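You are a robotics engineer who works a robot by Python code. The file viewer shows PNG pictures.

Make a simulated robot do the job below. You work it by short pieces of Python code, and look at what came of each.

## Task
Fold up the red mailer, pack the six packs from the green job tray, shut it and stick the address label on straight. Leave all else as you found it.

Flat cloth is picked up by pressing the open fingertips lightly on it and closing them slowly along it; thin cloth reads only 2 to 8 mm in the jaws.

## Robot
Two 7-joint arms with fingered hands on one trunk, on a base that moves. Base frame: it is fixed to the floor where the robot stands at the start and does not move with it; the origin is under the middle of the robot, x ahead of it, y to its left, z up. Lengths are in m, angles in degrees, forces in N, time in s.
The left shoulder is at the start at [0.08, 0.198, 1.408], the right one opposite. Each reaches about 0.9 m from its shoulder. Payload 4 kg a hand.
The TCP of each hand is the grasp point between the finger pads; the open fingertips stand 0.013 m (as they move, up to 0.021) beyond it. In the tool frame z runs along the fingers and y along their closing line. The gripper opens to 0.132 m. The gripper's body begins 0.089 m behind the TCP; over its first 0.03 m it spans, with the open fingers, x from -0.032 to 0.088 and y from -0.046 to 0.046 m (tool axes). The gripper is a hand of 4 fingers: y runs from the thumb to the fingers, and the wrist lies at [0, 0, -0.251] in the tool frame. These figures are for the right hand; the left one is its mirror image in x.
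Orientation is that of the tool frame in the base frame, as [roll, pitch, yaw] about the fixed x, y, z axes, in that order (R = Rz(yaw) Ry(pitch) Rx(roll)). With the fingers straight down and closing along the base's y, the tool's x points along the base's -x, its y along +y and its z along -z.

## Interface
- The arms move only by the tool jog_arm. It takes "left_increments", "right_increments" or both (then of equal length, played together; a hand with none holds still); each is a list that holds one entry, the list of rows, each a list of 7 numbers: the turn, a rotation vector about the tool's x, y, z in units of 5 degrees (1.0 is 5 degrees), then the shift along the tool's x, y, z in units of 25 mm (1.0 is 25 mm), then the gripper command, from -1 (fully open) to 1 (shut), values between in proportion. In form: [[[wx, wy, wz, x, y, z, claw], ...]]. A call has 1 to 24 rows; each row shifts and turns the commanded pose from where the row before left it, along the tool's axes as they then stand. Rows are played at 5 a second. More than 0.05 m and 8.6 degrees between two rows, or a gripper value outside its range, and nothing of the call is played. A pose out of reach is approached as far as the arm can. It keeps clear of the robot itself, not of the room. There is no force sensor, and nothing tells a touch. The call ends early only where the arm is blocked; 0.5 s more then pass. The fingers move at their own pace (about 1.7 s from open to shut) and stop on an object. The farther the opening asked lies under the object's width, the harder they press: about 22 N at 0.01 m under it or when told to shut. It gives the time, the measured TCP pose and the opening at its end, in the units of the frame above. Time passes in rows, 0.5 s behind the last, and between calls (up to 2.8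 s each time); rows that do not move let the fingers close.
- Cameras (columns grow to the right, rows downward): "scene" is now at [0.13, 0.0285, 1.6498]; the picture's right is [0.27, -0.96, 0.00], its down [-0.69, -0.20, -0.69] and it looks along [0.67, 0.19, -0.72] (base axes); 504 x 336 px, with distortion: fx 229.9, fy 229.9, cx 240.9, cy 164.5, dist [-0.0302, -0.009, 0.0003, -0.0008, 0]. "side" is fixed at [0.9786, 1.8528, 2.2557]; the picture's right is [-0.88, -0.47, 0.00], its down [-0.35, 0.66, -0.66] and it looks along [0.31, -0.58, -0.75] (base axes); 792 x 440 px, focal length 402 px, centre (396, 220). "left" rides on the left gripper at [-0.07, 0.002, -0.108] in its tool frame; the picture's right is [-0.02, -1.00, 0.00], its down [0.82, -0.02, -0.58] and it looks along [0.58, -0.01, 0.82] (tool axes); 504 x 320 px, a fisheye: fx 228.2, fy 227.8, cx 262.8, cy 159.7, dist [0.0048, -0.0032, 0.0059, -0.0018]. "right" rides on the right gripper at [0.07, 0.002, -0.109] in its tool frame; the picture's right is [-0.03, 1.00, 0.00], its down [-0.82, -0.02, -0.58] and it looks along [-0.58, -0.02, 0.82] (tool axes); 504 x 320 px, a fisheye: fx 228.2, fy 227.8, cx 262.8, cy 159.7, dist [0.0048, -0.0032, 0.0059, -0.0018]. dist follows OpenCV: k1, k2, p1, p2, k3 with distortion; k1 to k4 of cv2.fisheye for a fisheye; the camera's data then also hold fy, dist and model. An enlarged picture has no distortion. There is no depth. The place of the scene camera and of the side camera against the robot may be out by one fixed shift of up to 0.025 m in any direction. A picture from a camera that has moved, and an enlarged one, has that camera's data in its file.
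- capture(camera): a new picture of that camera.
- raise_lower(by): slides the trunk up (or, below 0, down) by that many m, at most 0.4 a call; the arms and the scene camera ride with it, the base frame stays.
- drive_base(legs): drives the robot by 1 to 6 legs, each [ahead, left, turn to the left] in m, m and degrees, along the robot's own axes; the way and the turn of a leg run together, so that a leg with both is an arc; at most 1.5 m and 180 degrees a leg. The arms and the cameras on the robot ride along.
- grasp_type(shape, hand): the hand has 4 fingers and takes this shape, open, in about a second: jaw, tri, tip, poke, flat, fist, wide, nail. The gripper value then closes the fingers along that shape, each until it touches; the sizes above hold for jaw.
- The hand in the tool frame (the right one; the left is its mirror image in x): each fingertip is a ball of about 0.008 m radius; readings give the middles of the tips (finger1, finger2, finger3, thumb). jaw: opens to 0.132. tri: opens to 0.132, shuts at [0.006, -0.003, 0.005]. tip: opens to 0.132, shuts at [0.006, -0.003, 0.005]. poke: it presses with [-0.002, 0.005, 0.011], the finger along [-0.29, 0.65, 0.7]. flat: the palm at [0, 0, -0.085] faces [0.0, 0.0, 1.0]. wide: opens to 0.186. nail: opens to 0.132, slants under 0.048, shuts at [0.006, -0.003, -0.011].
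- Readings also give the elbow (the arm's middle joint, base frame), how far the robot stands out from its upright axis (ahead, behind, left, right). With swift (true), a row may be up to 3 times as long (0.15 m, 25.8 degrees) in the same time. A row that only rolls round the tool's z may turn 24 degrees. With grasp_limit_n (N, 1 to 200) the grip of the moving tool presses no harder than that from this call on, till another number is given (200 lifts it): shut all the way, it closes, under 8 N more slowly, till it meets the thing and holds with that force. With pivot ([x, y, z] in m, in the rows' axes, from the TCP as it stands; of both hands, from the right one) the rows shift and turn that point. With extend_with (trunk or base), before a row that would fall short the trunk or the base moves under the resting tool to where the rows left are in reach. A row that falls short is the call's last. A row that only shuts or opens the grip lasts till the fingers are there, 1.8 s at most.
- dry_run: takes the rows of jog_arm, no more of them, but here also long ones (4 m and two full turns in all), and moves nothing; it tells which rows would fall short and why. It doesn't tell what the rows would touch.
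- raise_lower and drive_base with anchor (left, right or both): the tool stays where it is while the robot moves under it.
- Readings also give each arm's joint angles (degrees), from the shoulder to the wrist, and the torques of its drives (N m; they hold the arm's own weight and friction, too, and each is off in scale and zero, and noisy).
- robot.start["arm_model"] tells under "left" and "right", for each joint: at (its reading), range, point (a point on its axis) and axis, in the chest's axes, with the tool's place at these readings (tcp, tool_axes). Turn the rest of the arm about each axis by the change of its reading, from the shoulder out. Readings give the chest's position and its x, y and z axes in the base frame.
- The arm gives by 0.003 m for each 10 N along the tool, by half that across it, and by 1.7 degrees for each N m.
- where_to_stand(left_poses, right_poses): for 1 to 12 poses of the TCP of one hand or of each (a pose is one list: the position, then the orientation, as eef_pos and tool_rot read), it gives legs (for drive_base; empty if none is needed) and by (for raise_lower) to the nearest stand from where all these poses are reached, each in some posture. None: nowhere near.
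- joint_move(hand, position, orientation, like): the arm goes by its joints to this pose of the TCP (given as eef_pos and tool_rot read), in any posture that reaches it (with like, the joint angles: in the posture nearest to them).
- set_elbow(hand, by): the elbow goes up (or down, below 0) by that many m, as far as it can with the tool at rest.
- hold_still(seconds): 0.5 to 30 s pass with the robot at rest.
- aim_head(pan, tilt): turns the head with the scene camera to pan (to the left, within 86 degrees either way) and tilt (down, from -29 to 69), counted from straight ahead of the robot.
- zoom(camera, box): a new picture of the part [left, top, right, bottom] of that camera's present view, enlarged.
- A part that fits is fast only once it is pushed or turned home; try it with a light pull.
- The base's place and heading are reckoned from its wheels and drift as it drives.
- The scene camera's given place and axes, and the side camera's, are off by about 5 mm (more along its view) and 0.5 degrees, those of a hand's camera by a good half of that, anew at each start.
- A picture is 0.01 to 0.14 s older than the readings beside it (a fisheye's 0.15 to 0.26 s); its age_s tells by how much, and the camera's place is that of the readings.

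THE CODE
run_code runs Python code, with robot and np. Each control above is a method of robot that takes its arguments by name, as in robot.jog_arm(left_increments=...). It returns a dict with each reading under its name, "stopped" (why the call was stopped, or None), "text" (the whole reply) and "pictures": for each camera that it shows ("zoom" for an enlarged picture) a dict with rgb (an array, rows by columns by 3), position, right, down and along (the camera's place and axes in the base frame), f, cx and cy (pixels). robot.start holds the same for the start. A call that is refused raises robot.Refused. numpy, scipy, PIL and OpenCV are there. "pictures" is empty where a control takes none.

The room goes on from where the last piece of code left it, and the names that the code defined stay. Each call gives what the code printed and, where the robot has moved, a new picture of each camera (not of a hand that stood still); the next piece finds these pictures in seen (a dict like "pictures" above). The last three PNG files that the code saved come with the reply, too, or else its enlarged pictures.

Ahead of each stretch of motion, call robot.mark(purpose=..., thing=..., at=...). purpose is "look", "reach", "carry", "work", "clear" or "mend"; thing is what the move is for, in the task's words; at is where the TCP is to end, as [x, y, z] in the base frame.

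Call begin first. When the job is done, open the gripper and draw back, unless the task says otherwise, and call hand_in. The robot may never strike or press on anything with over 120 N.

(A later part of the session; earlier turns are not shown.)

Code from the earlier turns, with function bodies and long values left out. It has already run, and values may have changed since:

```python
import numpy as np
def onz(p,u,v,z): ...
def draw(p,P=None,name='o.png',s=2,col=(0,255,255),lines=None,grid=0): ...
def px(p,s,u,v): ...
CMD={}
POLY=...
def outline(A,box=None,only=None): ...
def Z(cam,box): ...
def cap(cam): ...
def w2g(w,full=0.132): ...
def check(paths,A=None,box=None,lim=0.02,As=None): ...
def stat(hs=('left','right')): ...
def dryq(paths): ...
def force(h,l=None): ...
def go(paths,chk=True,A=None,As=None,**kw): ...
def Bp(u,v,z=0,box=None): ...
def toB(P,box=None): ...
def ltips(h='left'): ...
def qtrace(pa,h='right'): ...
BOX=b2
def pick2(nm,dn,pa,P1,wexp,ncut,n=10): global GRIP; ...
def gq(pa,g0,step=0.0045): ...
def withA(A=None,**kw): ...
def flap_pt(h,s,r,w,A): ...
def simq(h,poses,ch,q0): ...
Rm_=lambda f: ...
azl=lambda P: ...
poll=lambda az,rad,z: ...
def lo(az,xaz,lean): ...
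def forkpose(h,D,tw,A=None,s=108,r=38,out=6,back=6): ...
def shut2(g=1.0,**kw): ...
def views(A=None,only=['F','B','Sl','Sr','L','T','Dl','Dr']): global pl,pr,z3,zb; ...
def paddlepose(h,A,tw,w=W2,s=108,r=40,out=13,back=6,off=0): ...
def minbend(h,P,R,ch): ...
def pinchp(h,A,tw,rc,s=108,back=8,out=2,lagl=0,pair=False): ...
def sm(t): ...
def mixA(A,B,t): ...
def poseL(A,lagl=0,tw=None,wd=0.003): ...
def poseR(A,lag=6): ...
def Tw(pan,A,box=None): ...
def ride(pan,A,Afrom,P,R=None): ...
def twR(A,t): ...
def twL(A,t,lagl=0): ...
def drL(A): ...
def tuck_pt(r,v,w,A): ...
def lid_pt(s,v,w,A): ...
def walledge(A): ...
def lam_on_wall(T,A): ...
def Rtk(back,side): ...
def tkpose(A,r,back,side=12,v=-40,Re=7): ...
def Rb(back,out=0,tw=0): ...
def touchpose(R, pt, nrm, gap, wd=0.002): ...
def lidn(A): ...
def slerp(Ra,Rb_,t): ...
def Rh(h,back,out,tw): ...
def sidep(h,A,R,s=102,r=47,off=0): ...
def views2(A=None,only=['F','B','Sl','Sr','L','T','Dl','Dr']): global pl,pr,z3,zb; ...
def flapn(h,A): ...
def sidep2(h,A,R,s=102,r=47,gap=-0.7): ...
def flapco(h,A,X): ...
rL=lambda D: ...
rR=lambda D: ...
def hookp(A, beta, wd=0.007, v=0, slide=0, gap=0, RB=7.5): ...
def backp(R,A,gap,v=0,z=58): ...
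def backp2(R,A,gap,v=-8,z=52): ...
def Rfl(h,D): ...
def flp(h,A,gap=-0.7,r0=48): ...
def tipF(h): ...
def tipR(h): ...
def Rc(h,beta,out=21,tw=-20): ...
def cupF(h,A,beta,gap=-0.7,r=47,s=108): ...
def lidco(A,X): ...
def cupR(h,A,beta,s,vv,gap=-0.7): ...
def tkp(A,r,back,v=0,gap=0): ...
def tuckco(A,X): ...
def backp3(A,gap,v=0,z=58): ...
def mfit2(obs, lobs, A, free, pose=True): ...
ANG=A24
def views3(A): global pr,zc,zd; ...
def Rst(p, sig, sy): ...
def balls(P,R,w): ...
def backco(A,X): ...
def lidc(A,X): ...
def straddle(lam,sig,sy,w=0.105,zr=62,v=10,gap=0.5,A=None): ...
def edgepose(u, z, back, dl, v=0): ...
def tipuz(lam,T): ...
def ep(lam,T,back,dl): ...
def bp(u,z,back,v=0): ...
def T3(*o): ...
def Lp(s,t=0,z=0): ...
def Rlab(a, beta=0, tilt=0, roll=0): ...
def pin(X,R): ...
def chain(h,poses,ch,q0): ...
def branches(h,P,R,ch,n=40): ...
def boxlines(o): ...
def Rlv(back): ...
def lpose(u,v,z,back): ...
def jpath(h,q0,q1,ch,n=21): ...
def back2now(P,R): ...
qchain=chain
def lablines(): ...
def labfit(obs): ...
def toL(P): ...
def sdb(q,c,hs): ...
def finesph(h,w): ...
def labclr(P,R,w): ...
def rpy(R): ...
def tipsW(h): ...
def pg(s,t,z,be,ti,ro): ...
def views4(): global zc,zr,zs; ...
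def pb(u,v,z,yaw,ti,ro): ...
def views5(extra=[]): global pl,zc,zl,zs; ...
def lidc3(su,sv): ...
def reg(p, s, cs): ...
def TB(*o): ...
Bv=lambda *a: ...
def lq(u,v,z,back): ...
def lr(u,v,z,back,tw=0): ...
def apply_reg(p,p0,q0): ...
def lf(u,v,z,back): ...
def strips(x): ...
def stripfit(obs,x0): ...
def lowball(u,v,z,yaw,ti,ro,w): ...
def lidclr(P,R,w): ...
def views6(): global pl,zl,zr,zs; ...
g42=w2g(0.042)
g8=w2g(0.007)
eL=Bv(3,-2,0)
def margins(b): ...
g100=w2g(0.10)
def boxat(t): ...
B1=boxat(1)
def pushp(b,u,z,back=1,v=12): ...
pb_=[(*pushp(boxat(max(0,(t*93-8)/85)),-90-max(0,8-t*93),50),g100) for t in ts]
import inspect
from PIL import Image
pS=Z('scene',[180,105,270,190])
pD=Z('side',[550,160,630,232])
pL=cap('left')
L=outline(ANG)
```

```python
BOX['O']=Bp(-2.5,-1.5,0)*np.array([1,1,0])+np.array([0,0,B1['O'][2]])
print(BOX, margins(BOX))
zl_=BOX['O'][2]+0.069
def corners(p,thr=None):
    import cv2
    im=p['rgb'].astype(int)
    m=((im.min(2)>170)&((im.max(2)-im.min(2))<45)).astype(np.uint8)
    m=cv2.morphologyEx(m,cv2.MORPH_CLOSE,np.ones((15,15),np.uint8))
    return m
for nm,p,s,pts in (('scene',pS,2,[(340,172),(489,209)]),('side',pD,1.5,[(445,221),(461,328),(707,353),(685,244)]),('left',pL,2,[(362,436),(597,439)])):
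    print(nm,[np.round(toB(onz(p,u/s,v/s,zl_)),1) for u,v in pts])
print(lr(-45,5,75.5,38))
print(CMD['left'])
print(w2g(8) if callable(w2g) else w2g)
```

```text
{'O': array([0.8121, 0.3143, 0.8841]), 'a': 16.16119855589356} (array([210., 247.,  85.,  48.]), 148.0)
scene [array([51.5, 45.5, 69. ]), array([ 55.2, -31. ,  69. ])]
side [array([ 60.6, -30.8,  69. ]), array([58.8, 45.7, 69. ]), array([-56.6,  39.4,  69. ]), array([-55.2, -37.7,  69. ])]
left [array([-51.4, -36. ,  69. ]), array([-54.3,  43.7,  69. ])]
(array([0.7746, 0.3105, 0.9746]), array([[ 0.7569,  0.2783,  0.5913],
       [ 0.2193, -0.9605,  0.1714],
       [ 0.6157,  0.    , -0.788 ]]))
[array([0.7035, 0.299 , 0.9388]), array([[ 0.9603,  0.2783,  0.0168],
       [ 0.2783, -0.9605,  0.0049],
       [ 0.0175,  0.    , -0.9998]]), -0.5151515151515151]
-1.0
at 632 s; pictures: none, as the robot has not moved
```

```python
from scipy.interpolate import PchipInterpolator
p0,R0,g0=CMD['left']
d=toB(p0)-toB(lr(0,0,0,1)[0]); print(d, np.abs(lr(0,0,0,1)[1]-R0).max())
gN=1-2*0.005/0.132   # 5 mm
def keyp(K):
    K=np.array(K,float); t=K[:,0]; f=PchipInterpolator(t,K[:,1:],axis=0)
    out=[]
    for i in range(int(t[0])+1,int(t[-1])+1):
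        u,v,z,b,g=f(i); p,R=lr(u,v,z,b); out.append((p,R,float(np.clip(g,-1,1))))
    return out
KA=[(0,d[0],d[1],d[2],1,g0),(2,d[0]-6,d[1],d[2]+14,5,g0+0.25),(4,d[0]-3,11,88,14,0.3),(6,-92,7,100,26,0.75),(8,-58,5,92,35,gN),(9,-50,5,84,36,gN),(10,-47,5,78.5,36,gN),(11,-46,5,75.5,36,gN)]
ra=keyp(KA)
def tipsB(w):
    p,R,g=w; op=(1-g)/2*0.132
    return [toB(p-eL+R@np.array([sx*0.018,sy*(op/2+0.008),0.005])) for sx in(1,-1) for sy in(1,-1)]
for w in ra: print([tuple(int(round(x)) for x in t) for t in tipsB(w)])
KB=[(0,-46,5,75.5,36,gN),(1,-42,5,75.3,36.3,gN),(4,-12,5,74.8,38,gN),(5,-5,5,74.7,38.5,gN-0.12),(8,10,5,74.4,39.5,g42),(11,38,5,74,41.5,g42),(12,43,5,74,42,g42)]
rb=keyp(KB)
KC=[(0,43,5,74,42,g42),(1,43,5,79,42,g42),(2,42,5,92,42,g42-0.05),(3,38,9,114,41,g42-0.3)]
rc=keyp(KC)
for w in rb+rc: print([tuple(int(round(x)) for x in t) for t in tipsB(w)])
print(check({'left':ra+rb+rc}))
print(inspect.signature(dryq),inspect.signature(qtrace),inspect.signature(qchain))
```

```text
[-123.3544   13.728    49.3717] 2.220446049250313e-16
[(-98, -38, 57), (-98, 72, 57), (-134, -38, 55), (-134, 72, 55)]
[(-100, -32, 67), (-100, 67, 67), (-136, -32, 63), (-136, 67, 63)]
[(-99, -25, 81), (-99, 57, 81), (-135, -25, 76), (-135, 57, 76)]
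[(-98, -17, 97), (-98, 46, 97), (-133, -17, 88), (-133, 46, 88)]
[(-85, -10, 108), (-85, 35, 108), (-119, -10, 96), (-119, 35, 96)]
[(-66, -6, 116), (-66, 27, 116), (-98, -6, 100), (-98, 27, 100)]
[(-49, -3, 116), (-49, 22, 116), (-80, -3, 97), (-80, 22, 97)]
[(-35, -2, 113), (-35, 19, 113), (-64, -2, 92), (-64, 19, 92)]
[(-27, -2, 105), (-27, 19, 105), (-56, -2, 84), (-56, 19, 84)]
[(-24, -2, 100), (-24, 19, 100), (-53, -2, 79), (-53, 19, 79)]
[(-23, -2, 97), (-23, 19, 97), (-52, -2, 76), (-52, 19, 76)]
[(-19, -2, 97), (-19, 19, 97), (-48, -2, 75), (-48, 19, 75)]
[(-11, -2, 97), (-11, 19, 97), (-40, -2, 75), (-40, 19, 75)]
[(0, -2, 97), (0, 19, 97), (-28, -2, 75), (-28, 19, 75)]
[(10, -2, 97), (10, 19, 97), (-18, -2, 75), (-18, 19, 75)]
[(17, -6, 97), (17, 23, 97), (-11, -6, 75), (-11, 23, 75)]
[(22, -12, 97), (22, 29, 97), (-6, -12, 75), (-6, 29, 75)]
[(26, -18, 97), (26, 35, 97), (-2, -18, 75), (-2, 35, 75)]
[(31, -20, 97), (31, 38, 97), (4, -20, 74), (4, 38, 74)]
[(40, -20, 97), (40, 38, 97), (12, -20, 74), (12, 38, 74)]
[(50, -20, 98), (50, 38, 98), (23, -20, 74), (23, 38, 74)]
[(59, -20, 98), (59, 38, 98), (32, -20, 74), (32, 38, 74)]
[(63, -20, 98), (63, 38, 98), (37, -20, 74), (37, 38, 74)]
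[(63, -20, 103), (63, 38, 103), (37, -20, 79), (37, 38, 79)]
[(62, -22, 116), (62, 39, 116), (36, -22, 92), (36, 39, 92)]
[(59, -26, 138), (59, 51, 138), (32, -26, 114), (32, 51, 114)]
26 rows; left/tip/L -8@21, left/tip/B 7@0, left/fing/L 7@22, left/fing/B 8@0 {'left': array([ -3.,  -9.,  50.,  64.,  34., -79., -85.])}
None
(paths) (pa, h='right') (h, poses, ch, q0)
at 632 s; pictures: none, as the robot has not moved
```

```python
print(dryq({'left':ra+rb}))
try: qtrace(ra+rb+rc,'left')
except Exception as e: print(e)
print([ (j['range']) for j in robot.start['arm_model']['left']['joints']] if 'joints' in robot.start['arm_model']['left'] else robot.start['arm_model']['left'].keys())
```

```text
every row is in reach
radius/q2 424/-14 423/-18 423/-22 423/-26 435/-28 453/-28 470/-27 484/-26 491/-25 494/-24 495/-23 499/-23 507/-21 518/-19 528/-17 534/-16 539/-15 543/-14 549/-13 557/-12 567/-10 576/-8 580/-7 580/-8 579/-8 576/-9
dict_keys(['at', 'range', 'point', 'axis', 'slides', 'tcp', 'tool_axes'])
at 632 s; pictures: scene, side
```

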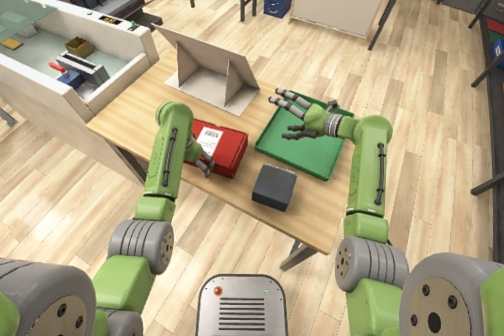

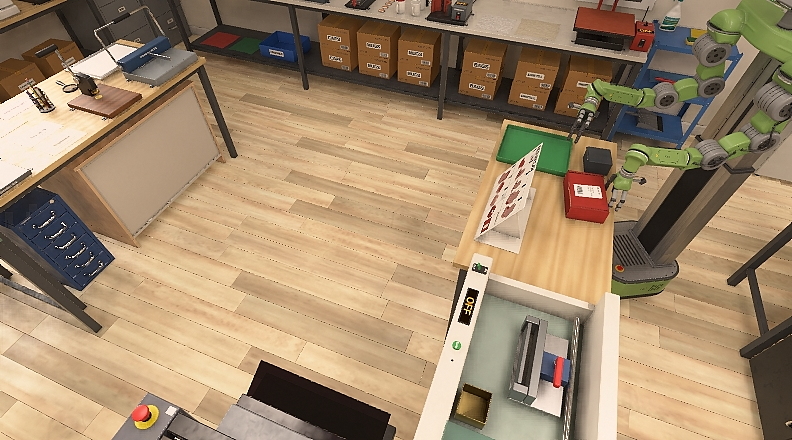

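```python
robot.mark(purpose='reach',thing='address label',at=ra[-1][0].tolist())
go({'left':ra},chk=False)
print(ltips()); print(force('left'))
pS=Z('scene',[180,105,270,190]); pD=Z('side',[550,160,630,232]); L=outline(ANG)
draw(pS,lines=L,name='a.png',s=1.5); draw(pD,lines=L,name='b.png',s=1.2)
```

```text
left B [-34.4   6.   96.9] err [ 3.1 -0.8  6.8] [ 0.4 -0.4 -0.2] w 0.0045 q [-1.0, -23.9, 54.0, 74.2, 35.0, -82.4, -85.8] elb [-472.  -94.  255.]
[[-47.1  -2.5  82.5]
 [-17.1  -4.2 103.2]
 [-16.8  15.6 103.6]
 [-46.7  13.9  83.2]]
[  4.   -1.2 -12.5]
at 635 s; pictures: scene, left, side, a.png, b.png
```

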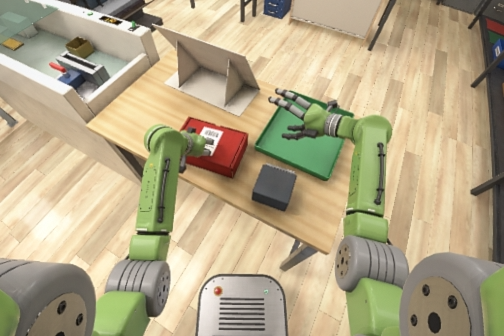

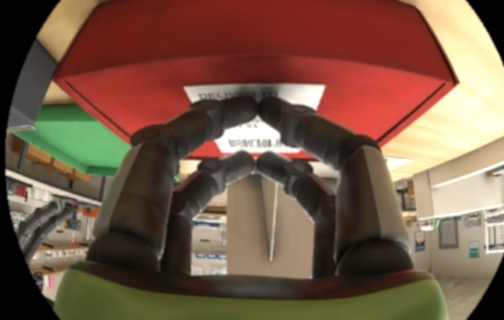

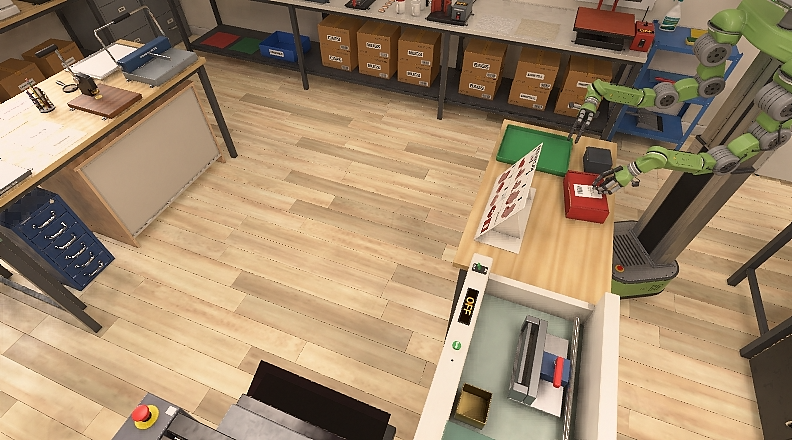

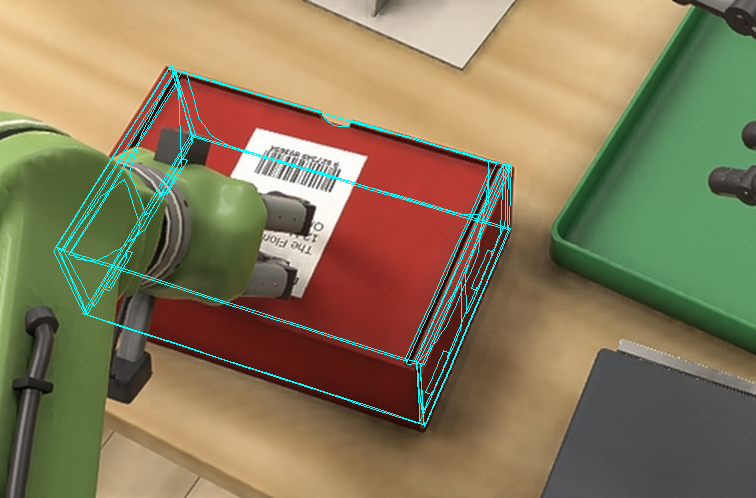

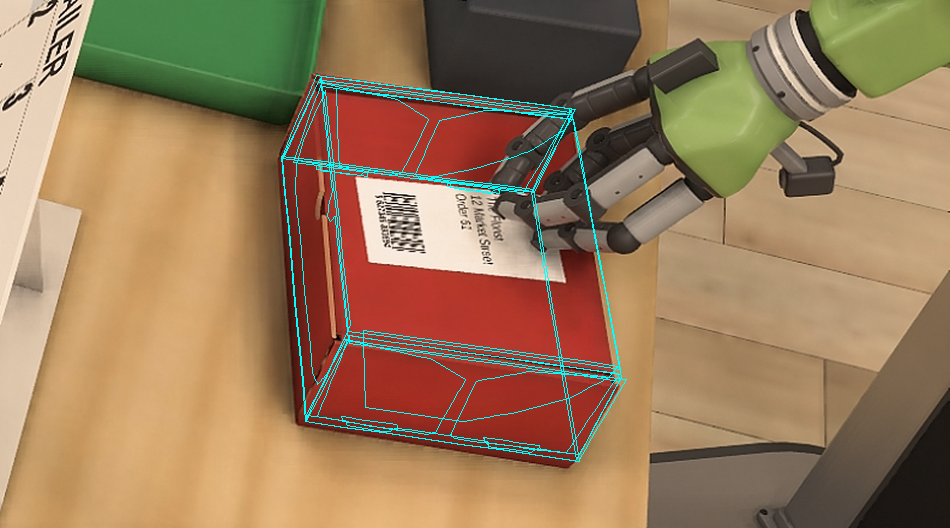

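```python
print(np.round(toB(onz(pS,462/1.5,68/1.5,BOX['O'][2]))))
KB=[(0,-46,5,75.5,36,gN),(1,-45,5,77.8,36.1,gN),(2,-37,5,77.8,36.5,gN),(5,-9,5,76.6,38,gN),(6,-3,5,76.3,38.5,gN-0.15),(9,10,5,75.8,39.5,g42),(12,38,5,74.7,41.5,g42),(13,43,5,74.5,42,g42)]
rb=keyp(KB)
robot.mark(purpose='work',thing='address label',at=rb[-1][0].tolist())
go({'left':rb},chk=False)
print(ltips()); print(force('left'))
pS=Z('scene',[180,105,270,190]); pD=Z('side',[550,160,630,232]); L=outline(ANG)
draw(pS,lines=L,name='a.png',s=1.5); draw(pD,lines=L,name='b.png',s=1.2)
```

```text
[204. -40.  -0.]
left B [52.   5.4 94.4] err [ 2.1 -1.4  4.1] [-0.  -0.3 -0.3] w 0.0436 q [-3.7, -7.8, 46.1, 62.1, 31.9, -70.2, -89.1] elb [-412.  -78.  260.]
[[ 41.4 -31.5  78.9]
 [ 65.6  -3.5 105.9]
 [ 65.3  12.5 107.2]
 [ 41.7  41.   77.6]]
[ 6.1  0.2 -9.6]
at 638 s; pictures: scene, left, side, a.png, b.png
```

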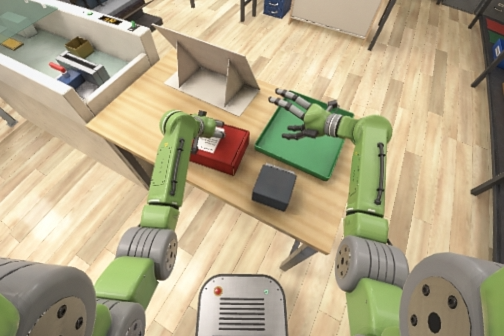

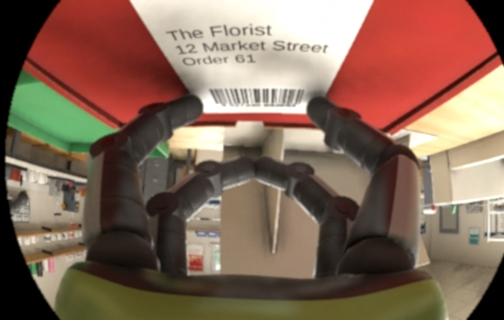

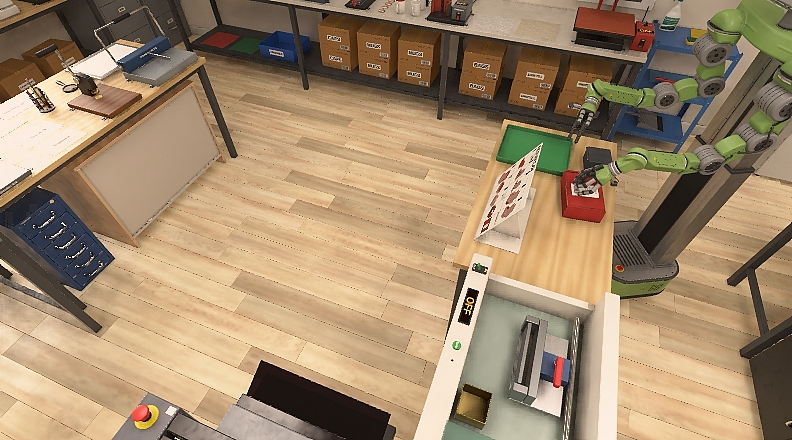

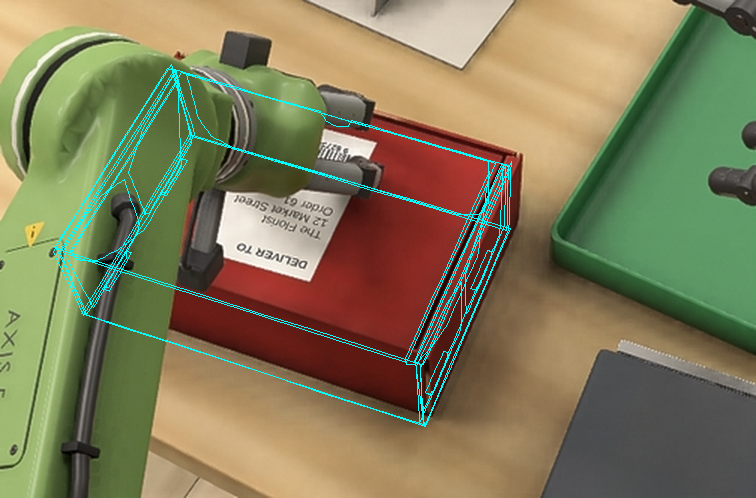

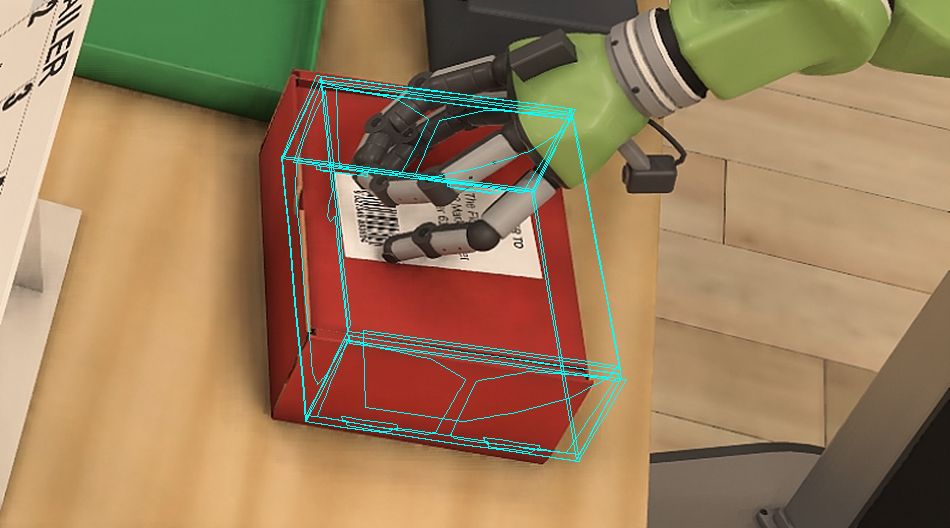

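```python
KC=[(0,43,5,74.5,42,g42),(1,42.5,5,81,42,g42),(2,42,5,96,42,g42-0.05),(3,38,12,122,41,g42-0.3),(5,20,62,175,38,-0.45),(7,0,130,205,35,-0.9),(9,-8,165,212,34,-1),(10,-9,168,212,34,-1)]
rc=keyp(KC)
check({'left':rc}); print(dryq({'left':rc})); qtrace(rc,'left')
print(rc[-1][0])
```

```text
10 rows; left/tip/L -1@0 {'left': array([  17.,    5.,   59.,   52.,   53., -107.,  -88.])}
every row is in reach
radius/q2 581/-8 580/-8 578/-9 575/-8 574/-6 576/-3 581/0 586/3 589/5 590/5
[0.7648 0.4774 1.1103]
at 638 s; pictures: scene, side
```

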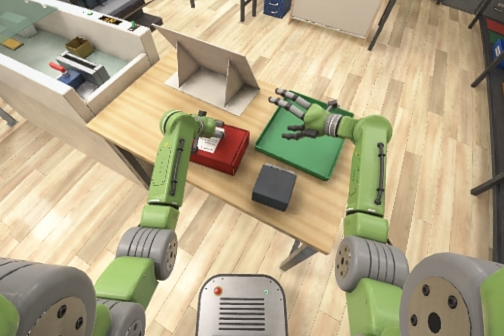

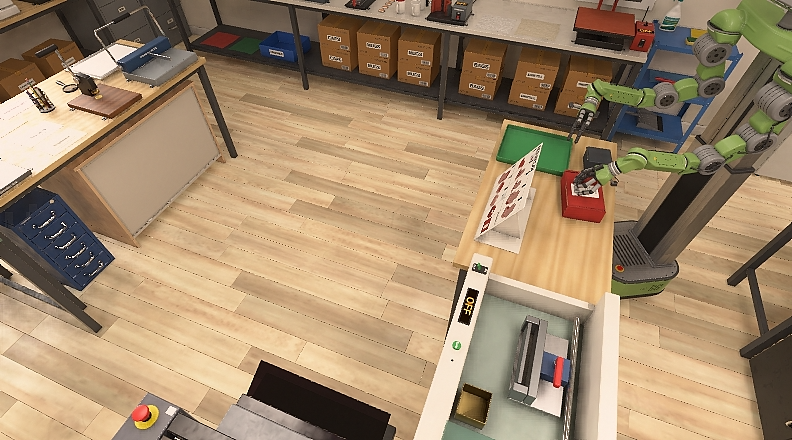

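```python
robot.mark(purpose='clear',thing='red mailer',at=rc[-1][0].tolist())
go({'left':rc},chk=False)
stat()
pS=Z('scene',[170,100,270,185]); pD=Z('side',[548,162,624,232]); pT=Z('scene',[230,75,380,225])
```

```text
left B [  3.8 166.9 228.5] err [ 3.8 -2.9  2.3] [ 0.1 -0.6 -0.2] w 0.1301 q [16.6, 3.4, 60.6, 53.2, 53.7, -106.9, -87.9] elb [-377.   -3.  330.]
left B [  3.8 166.9 228.5] err [ 3.8 -2.9  2.3] [ 0.1 -0.6 -0.2] w 0.1301 q [16.6, 3.4, 60.6, 53.2, 53.7, -106.9, -87.9] elb [-377.   -3.  330.]
right B [  77.3 -229.1  214.6] err [ 1.6  0.5 -0.4] [0.2 0.1 0. ] w 0.1309 q [15.0, -25.2, 76.2, 47.0, 87.8, -86.2, 125.5] elb [-305. -474.  310.]
at 641 s; pictures: scene, left, side, 1202_zoom.png, 1203_zoom.png, 1204_zoom.png
```

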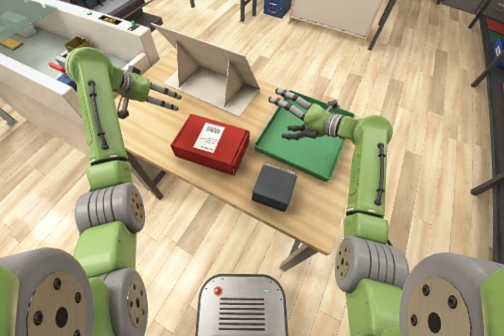

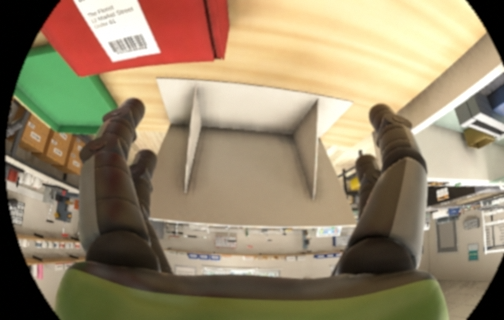

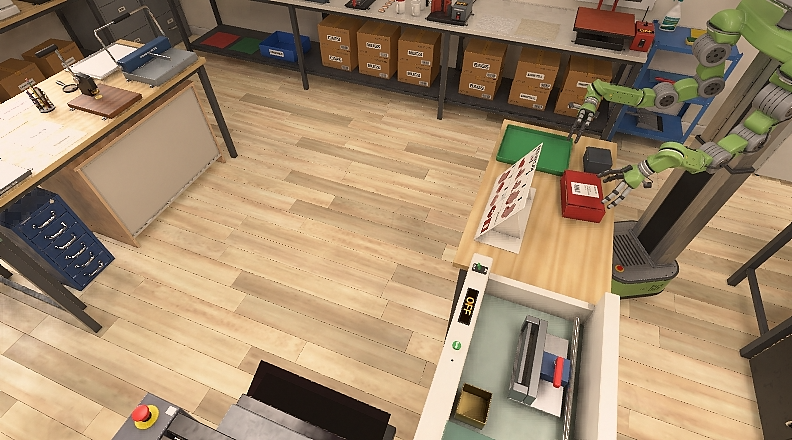

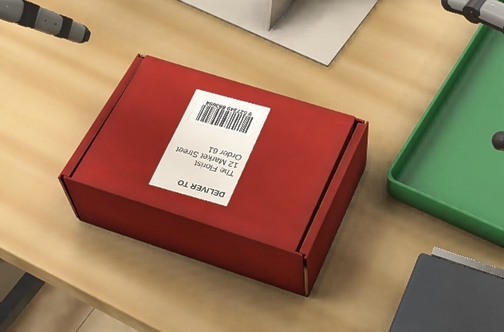

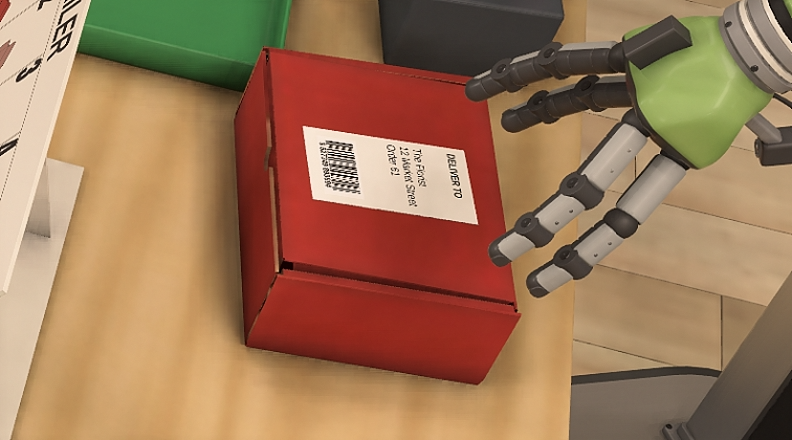

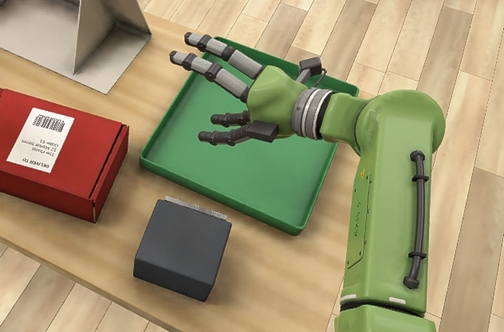

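```python
pD1=Z('side',[556,192,586,222]); pS1=Z('scene',[225,120,255,150]); pL1=Z('left',[60,0,250,110])
```

```text
at 641 s; pictures: 1206_zoom.png, 1207_zoom.png, 1208_zoom.png
```

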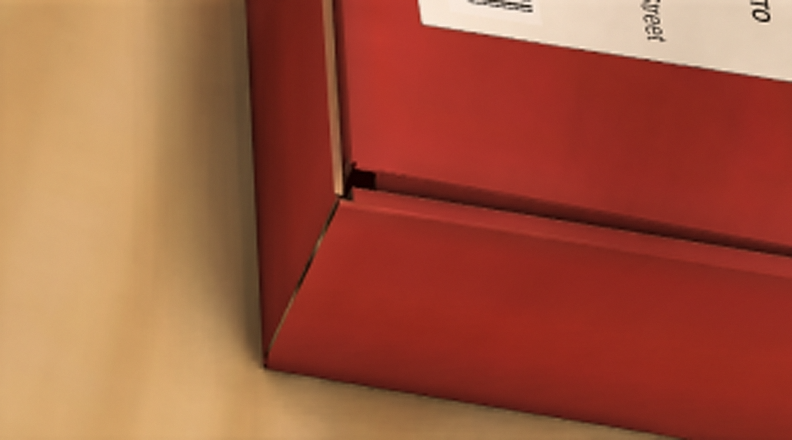

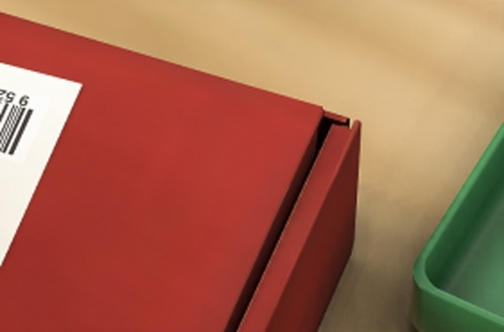

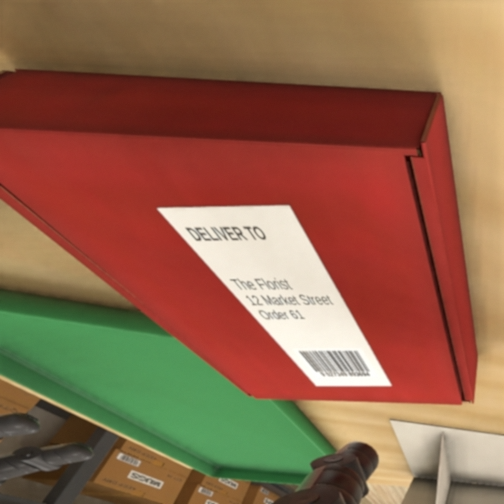

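```python
from scipy.optimize import least_squares
print({k:np.round(np.array(v)*1000,1).tolist() for k,v in POLY.items() if k in('base','bottom','L','T','F','B','Sl','R1l')} , list(POLY.keys()))
z0=BOX['O'][2]
for nm,p,pts in (('scene',pS,[(308,296,0),(76,217,0),(304,255,72),(367,122,72),(60,178,72),(139,54,72),(357,117,72),(146,55,72)]),('side',pD,[(245,346,0),(478,384,0),(521,313,72),(280,275,72),(264,47,72),(284,261,72)])):
    print(nm,[np.round(toB(onz(p,u,v,z0+z/1000)),1).tolist() for u,v,z in pts])
Bold=dict(BOX)
BOX['O']=Bp(19,0,0); BOX['O'][2]=z0
L=outline(ANG)
draw(pD1,lines=L,name='a.png',s=1.2); draw(pS1,lines=L,name='b.png',s=1.5); draw(pL1,lines=L,name='c.png',s=1.8)
```

```text
{'base': [[80000.0, 120500.0], [80000.0, -120500.0], [-80000.0, -120500.0], [-80000.0, 120500.0]], 'F': [[80000.0, 118500.0], [152500.0, 118500.0], [152500.0, 11000.0], [144700.0, 7800.0], [141500.0, 0.0], [144700.0, -7800.0], [152500.0, -11000.0], [152500.0, -118500.0], [80000.0, -118500.0]], 'B': [[-80000.0, 118500.0], [-153500.0, 118500.0], [-153500.0, -118500.0], [-80000.0, -118500.0]], 'L': [[-153500.0, 110500.0], [-308000.0, 110500.0], [-308000.0, -110500.0], [-153500.0, -110500.0]], 'T': [[-308000.0, 106000.0], [-352000.0, 106000.0], [-368000.0, 99500.0], [-374500.0, 84000.0], [-374500.0, -84000.0], [-368000.0, -99500.0], [-352000.0, -106000.0], [-308000.0, -106000.0]], 'Sl': [[80000.0, 120500.0], [80000.0, 194000.0], [-80000.0, 194000.0], [-80000.0, 120500.0]]} ['base', 'F', 'B', 'L', 'T', 'FEl', 'BEl', 'Sl', 'Rl', 'Il', 'Dl', 'FEr', 'BEr', 'Sr', 'Rr', 'Ir', 'Dr']
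scene [[-70.3, -121.5, 0.0], [-66.7, 125.4, 0.0], [-68.2, -119.0, 72.0], [89.0, -122.9, 72.0], [-68.6, 120.6, 72.0], [92.5, 119.9, 72.0], [91.4, -112.0, 72.0], [93.7, 112.7, 72.0]]
side [[101.4, 122.2, 0.0], [-57.6, 126.1, 0.0], [-60.3, 123.0, 72.0], [99.0, 119.3, 72.0], [94.8, -122.9, 72.0], [95.3, 104.9, 72.0]]
at 641 s; pictures: a.png, b.png, c.png
```

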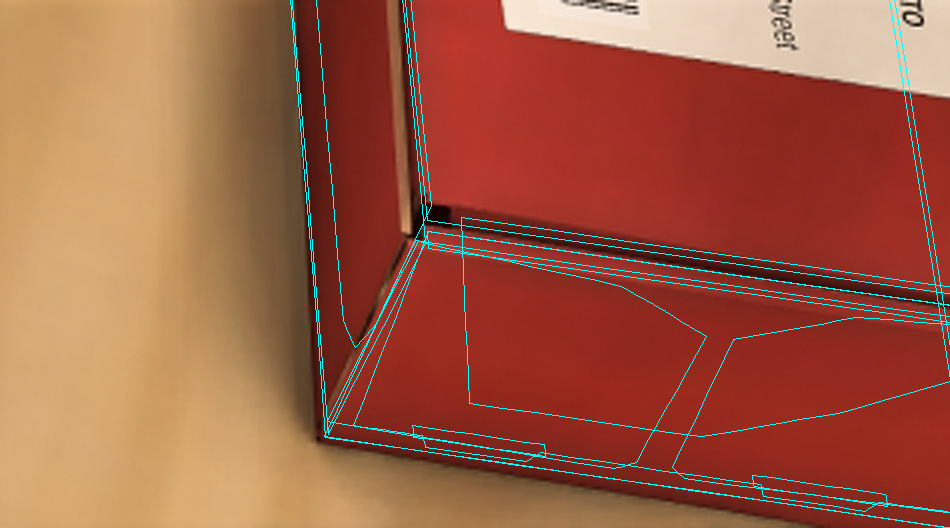

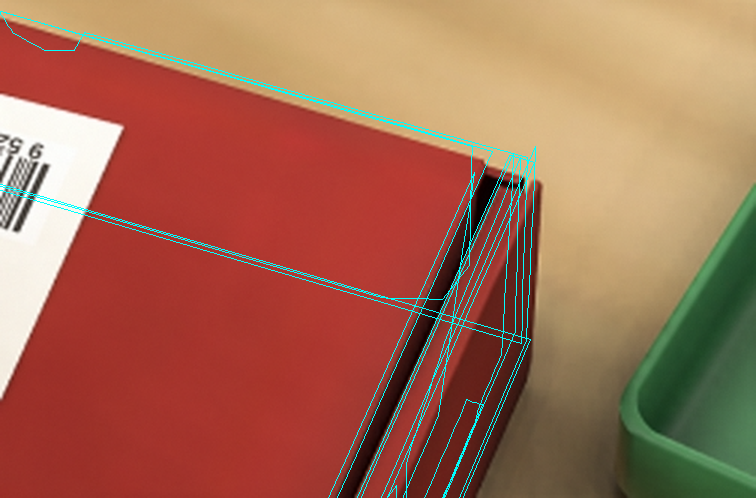

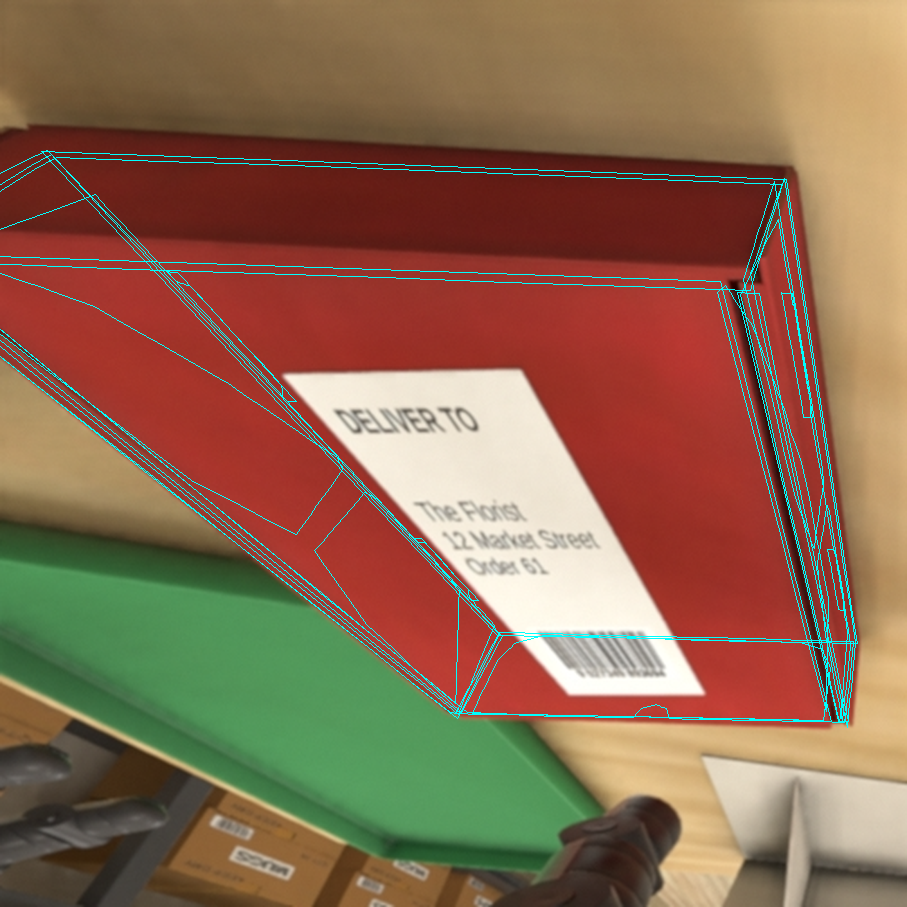

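```python
BOX.update(Bold); O=Bp(14,0.5,0); O[2]=z0
BOX['O']=O; BOX['a']=Bold['a']-0.7
p0,R0,g0=CMD['left']
d=toB(p0)-toB(lr(0,0,0,34)[0]); print(d, BOX, margins(BOX))
KP=[(0,d[0],d[1],d[2],34,-1),(1,d[0]+4,d[1]-10,d[2]-3,34,-1),(4,28,70,168,34,-1),(7,55,6,112,34,-1),(8,57,0,96,34,-1),(9,57,0,86,34,-1),(10,57,0,79,34,-1),(11,57,0,74.5,34,-1),(12,57,0,73,34,-1)]
pp=keyp(KP)
KQ=[(0,57,0,73,34,-1),(1,57,0,77,34,-1),(2,57,0,82,34,-1),(3,57,0,90,34,-1),(4,56,1,106,34,-1),(7,30,62,178,34,-1),(9,0,135,208,34,-1),(11,-14,165,212,34,-1)]
pq=keyp(KQ)
check({'left':pp+pq}); qtrace(pp+pq,'left')
for w in pp[-6:]:
    p,R,g=w; print([tuple(int(round(x)) for x in toB(p+eL+R@np.array([sx*0.018,sy*0.074,0.005]))) for sx in(1,-1) for sy in(1,-1)])
print(dryq({'left':pp+pq}))
```

```text
[-25.0455 167.3547 212.    ] {'O': array([0.8254, 0.3187, 0.8841]), 'a': 15.46119855589356} (array([226., 260.,  97.,  63.]), 162.0)
23 rows; left/tip/L -9@11, left/fing/L 8@11 {'left': array([  16.,    7.,   58.,   51.,   53., -106.,  -88.])}
radius/q2 587/4 587/3 592/3 597/3 601/3 605/3 607/4 608/4 608/4 608/5 608/5 608/5 608/5 608/5 608/4 607/4 604/3 600/2 597/3 595/4 595/5 596/6 596/7
[(85, -68, 132), (85, 80, 132), (55, -68, 112), (55, 80, 112)]
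[(87, -74, 116), (87, 74, 116), (57, -74, 96), (57, 74, 96)]
[(87, -74, 106), (87, 74, 106), (57, -74, 86), (57, 74, 86)]
[(87, -74, 99), (87, 74, 99), (57, -74, 79), (57, 74, 79)]
[(87, -74, 95), (87, 74, 95), (57, -74, 74), (57, 74, 74)]
[(87, -74, 93), (87, 74, 93), (57, -74, 73), (57, 74, 73)]
every row is in reach
at 641 s; pictures: scene, side
```

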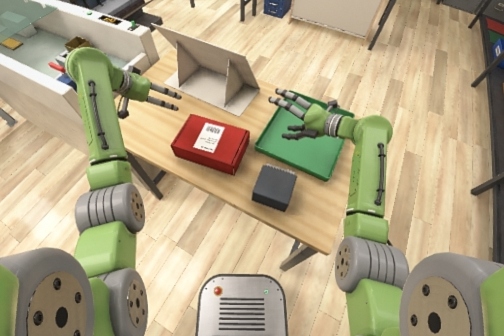

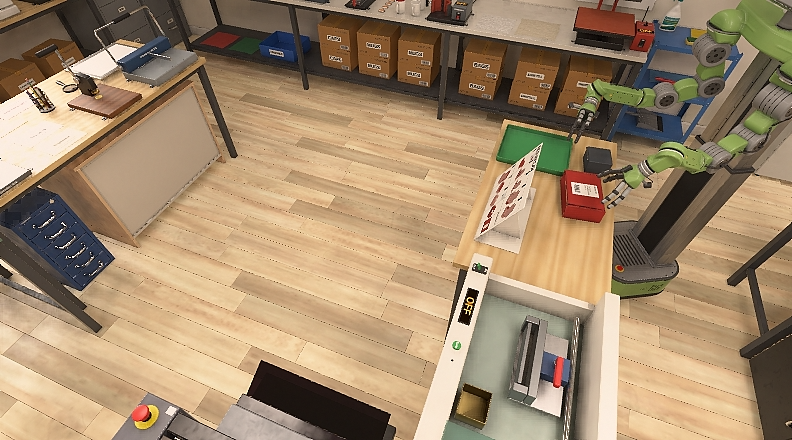

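```python
robot.mark(purpose='mend',thing='red mailer',at=pp[-1][0].tolist())
go({'left':pp},chk=False)
print(ltips()); print(force('left'))
pD2=Z('side',[556,192,586,222]); pS2=Z('scene',[225,120,255,150])
```

```text
left B [70.5 -1.7 88.9] err [ 4.5 -3.4  1.7] [-0.  -0.4 -0.2] w 0.1315 q [-6.3, 4.7, 44.2, 50.1, 30.4, -77.3, -83.5] elb [-370.  -75.  287.]
[[ 57.6 -76.1  74.5]
 [ 88.5 -75.7  94.7]
 [ 89.1  72.5  95. ]
 [ 59.1  72.   75. ]]
[ 0.4  0.4 -1.8]
at 644 s; pictures: scene, left, side, 1213_zoom.png, 1214_zoom.png
```

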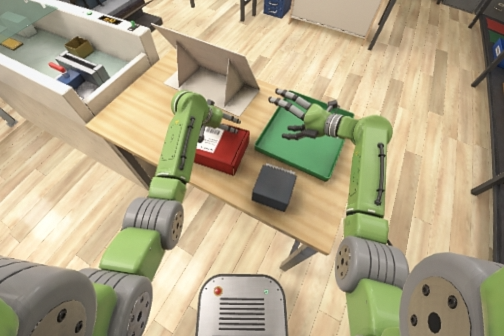

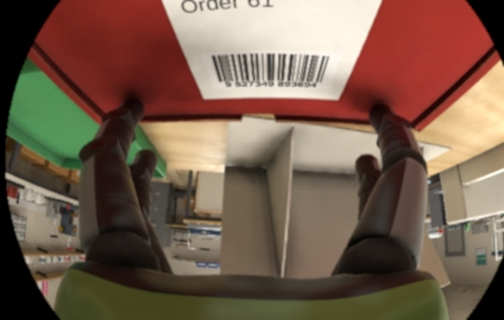

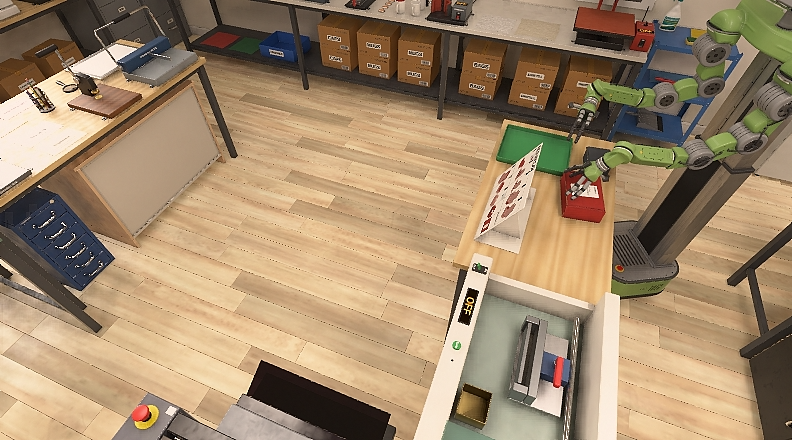

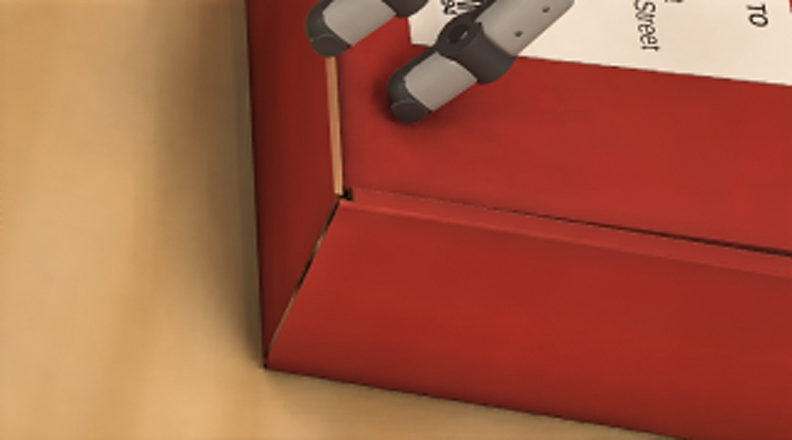

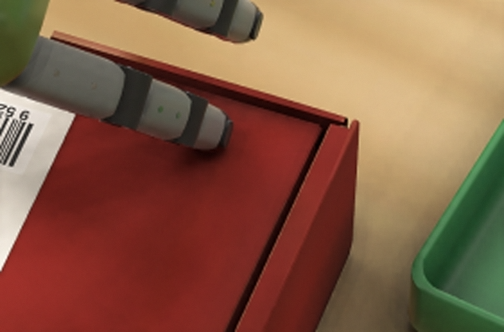

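```python
robot.mark(purpose='clear',thing='red mailer',at=pq[-1][0].tolist())
go({'left':pq[:4]},chk=False)
print(ltips()); print(force('left'))
pD3=Z('side',[556,192,586,222]); pS3=Z('scene',[225,120,255,150])
```

```text
left B [ 69.8  -0.5 123.5] err [ 4.8 -3.2  3.3] [ 0.1 -0.5 -0.1] w 0.1314 q [-6.3, 3.5, 48.4, 51.8, 32.2, -83.0, -80.7] elb [-369.  -76.  293.]
[[ 57.4 -74.2 109.4]
 [ 87.9 -74.5 129.2]
 [ 88.3  73.7 129.7]
 [ 57.8  73.6 108. ]]
[-0.4  0.3  0.9]
at 645 s; pictures: scene, left, side, 1218_zoom.png, 1219_zoom.png
```

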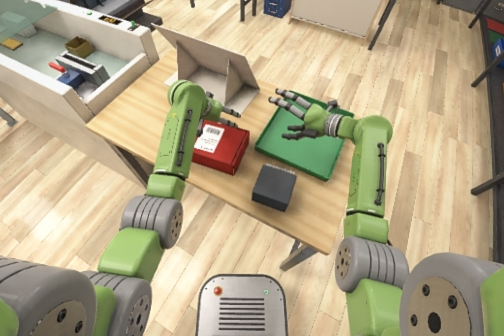

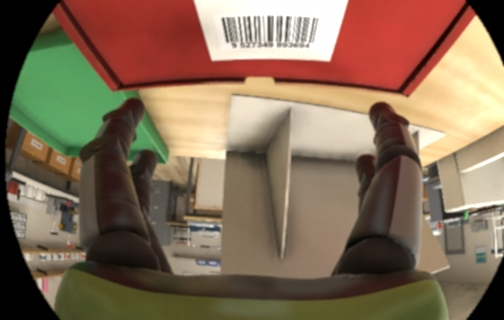

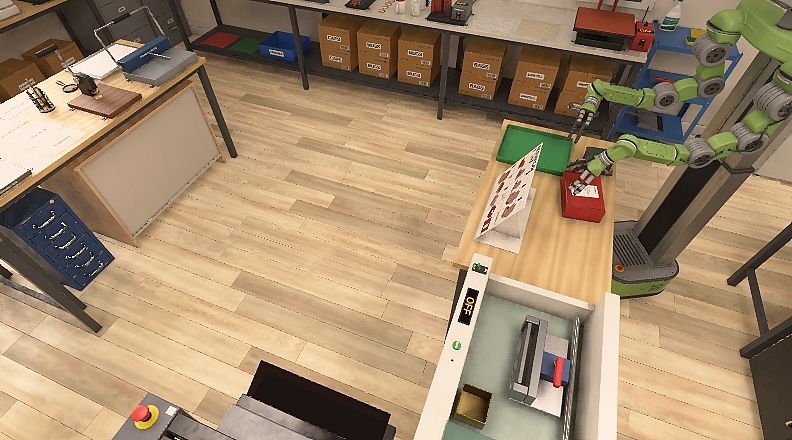

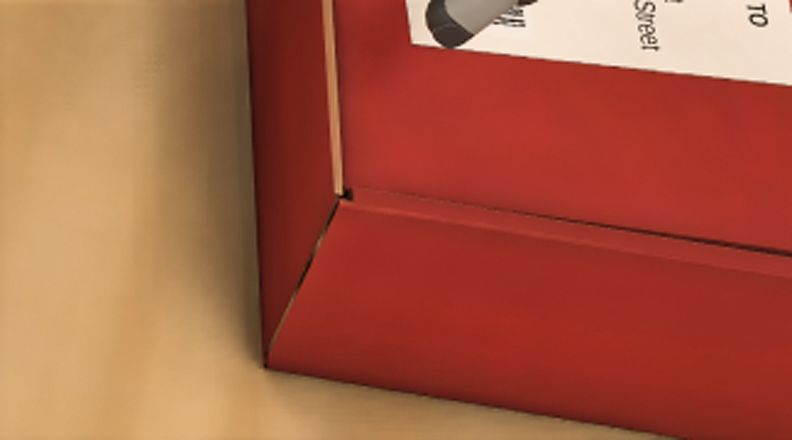

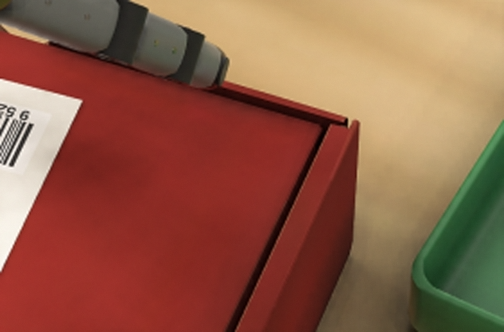

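```python
robot.mark(purpose='clear',thing='red mailer',at=pq[-1][0].tolist())
go({'left':pq[4:]},chk=False)
stat()
pS4=Z('scene',[170,100,270,185]); pD4=Z('side',[548,162,624,232]); pD5=Z('side',[556,192,586,222])
```

```text
left B [ -2.7 162.8 227.1] err [ 2.3 -4.   0.9] [-0.  -0.5 -0.2] w 0.1314 q [15.5, 5.4, 59.9, 50.9, 52.8, -105.6, -88.4] elb [-385.   -6.  331.]
left B [ -2.7 162.8 227.1] err [ 2.3 -4.   0.9] [-0.  -0.5 -0.2] w 0.1314 q [15.5, 5.4, 59.9, 50.9, 52.8, -105.6, -88.4] elb [-385.   -6.  331.]
right B [  65.1 -229.3  214.2] err [ 0.7  0.1 -0.8] [0.2 0.1 0. ] w 0.1309 q [15.0, -25.3, 76.2, 47.0, 87.8, -86.2, 125.5] elb [-313. -479.  309.]
at 647 s; pictures: scene, left, side, 1223_zoom.png, 1224_zoom.png, 1225_zoom.png
```

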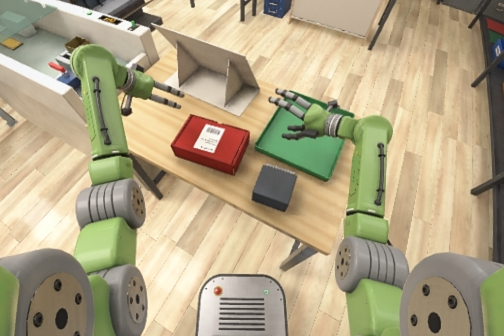

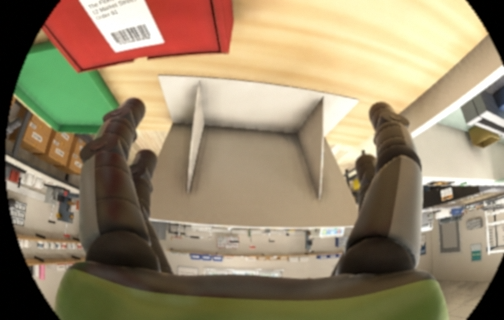

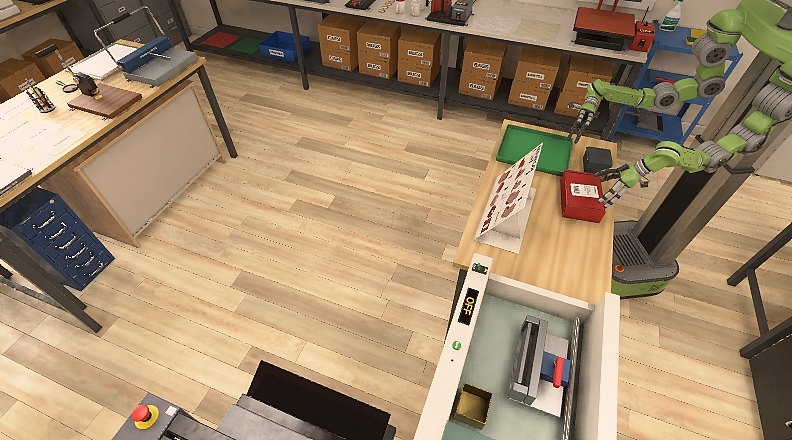

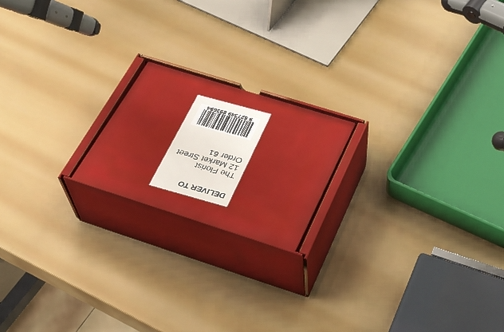

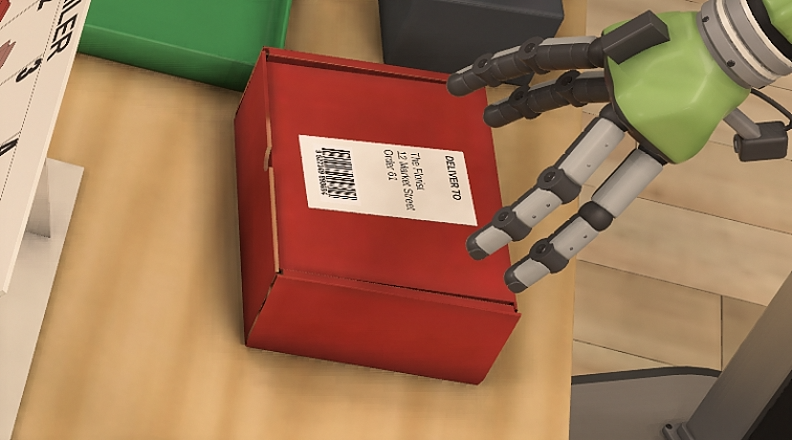

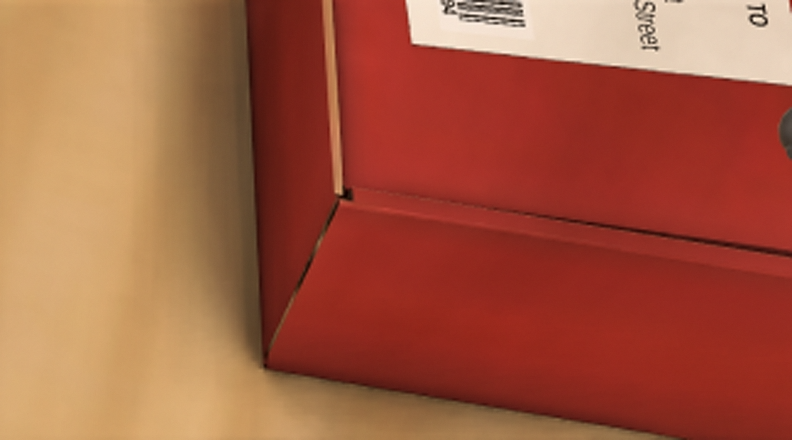

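```python
a=robot.start['pictures']['side']['rgb']; b=robot.capture(camera='side')['pictures']['side']['rgb']
crop=lambda im: Image.fromarray(im[100:320,440:660]).resize((660,660),Image.LANCZOS)
W=Image.new('RGB',(1320,660)); W.paste(crop(a),(0,0)); W.paste(crop(b),(660,0)); W.save('a.png')
Image.fromarray(np.clip(np.abs(a.astype(int)-b.astype(int))*3,0,255).astype(np.uint8)).resize((1188,660)).save('b.png')
# label squareness from the side zoom
z=BOX['O'][2]
c=[toB(onz(pD4,u,v,z+h/1000)) for u,v,h in [(299,135,68),(308,207,68),(477,227,73.5),(462,152,73.5)]]
e=[toB(onz(pD4,u,v,z+.0735)) for u,v in [(280,275),(521,313)]]
ang=lambda p,q: np.degrees(np.arctan2((p-q)[1],(p-q)[0]))
print(np.round(c,1), ang(c[1],c[2]),ang(c[0],c[3]),ang(e[0],e[1]))
```

```text
[[ 60.7 -33.1  68. ]
 [ 58.9  42.5  68. ]
 [-54.3  43.6  73.5]
 [-51.6 -33.5  73.5]] -0.5972165054444477 0.1901553457380354 -0.635115519178285
at 647 s; pictures: a.png, b.png
```

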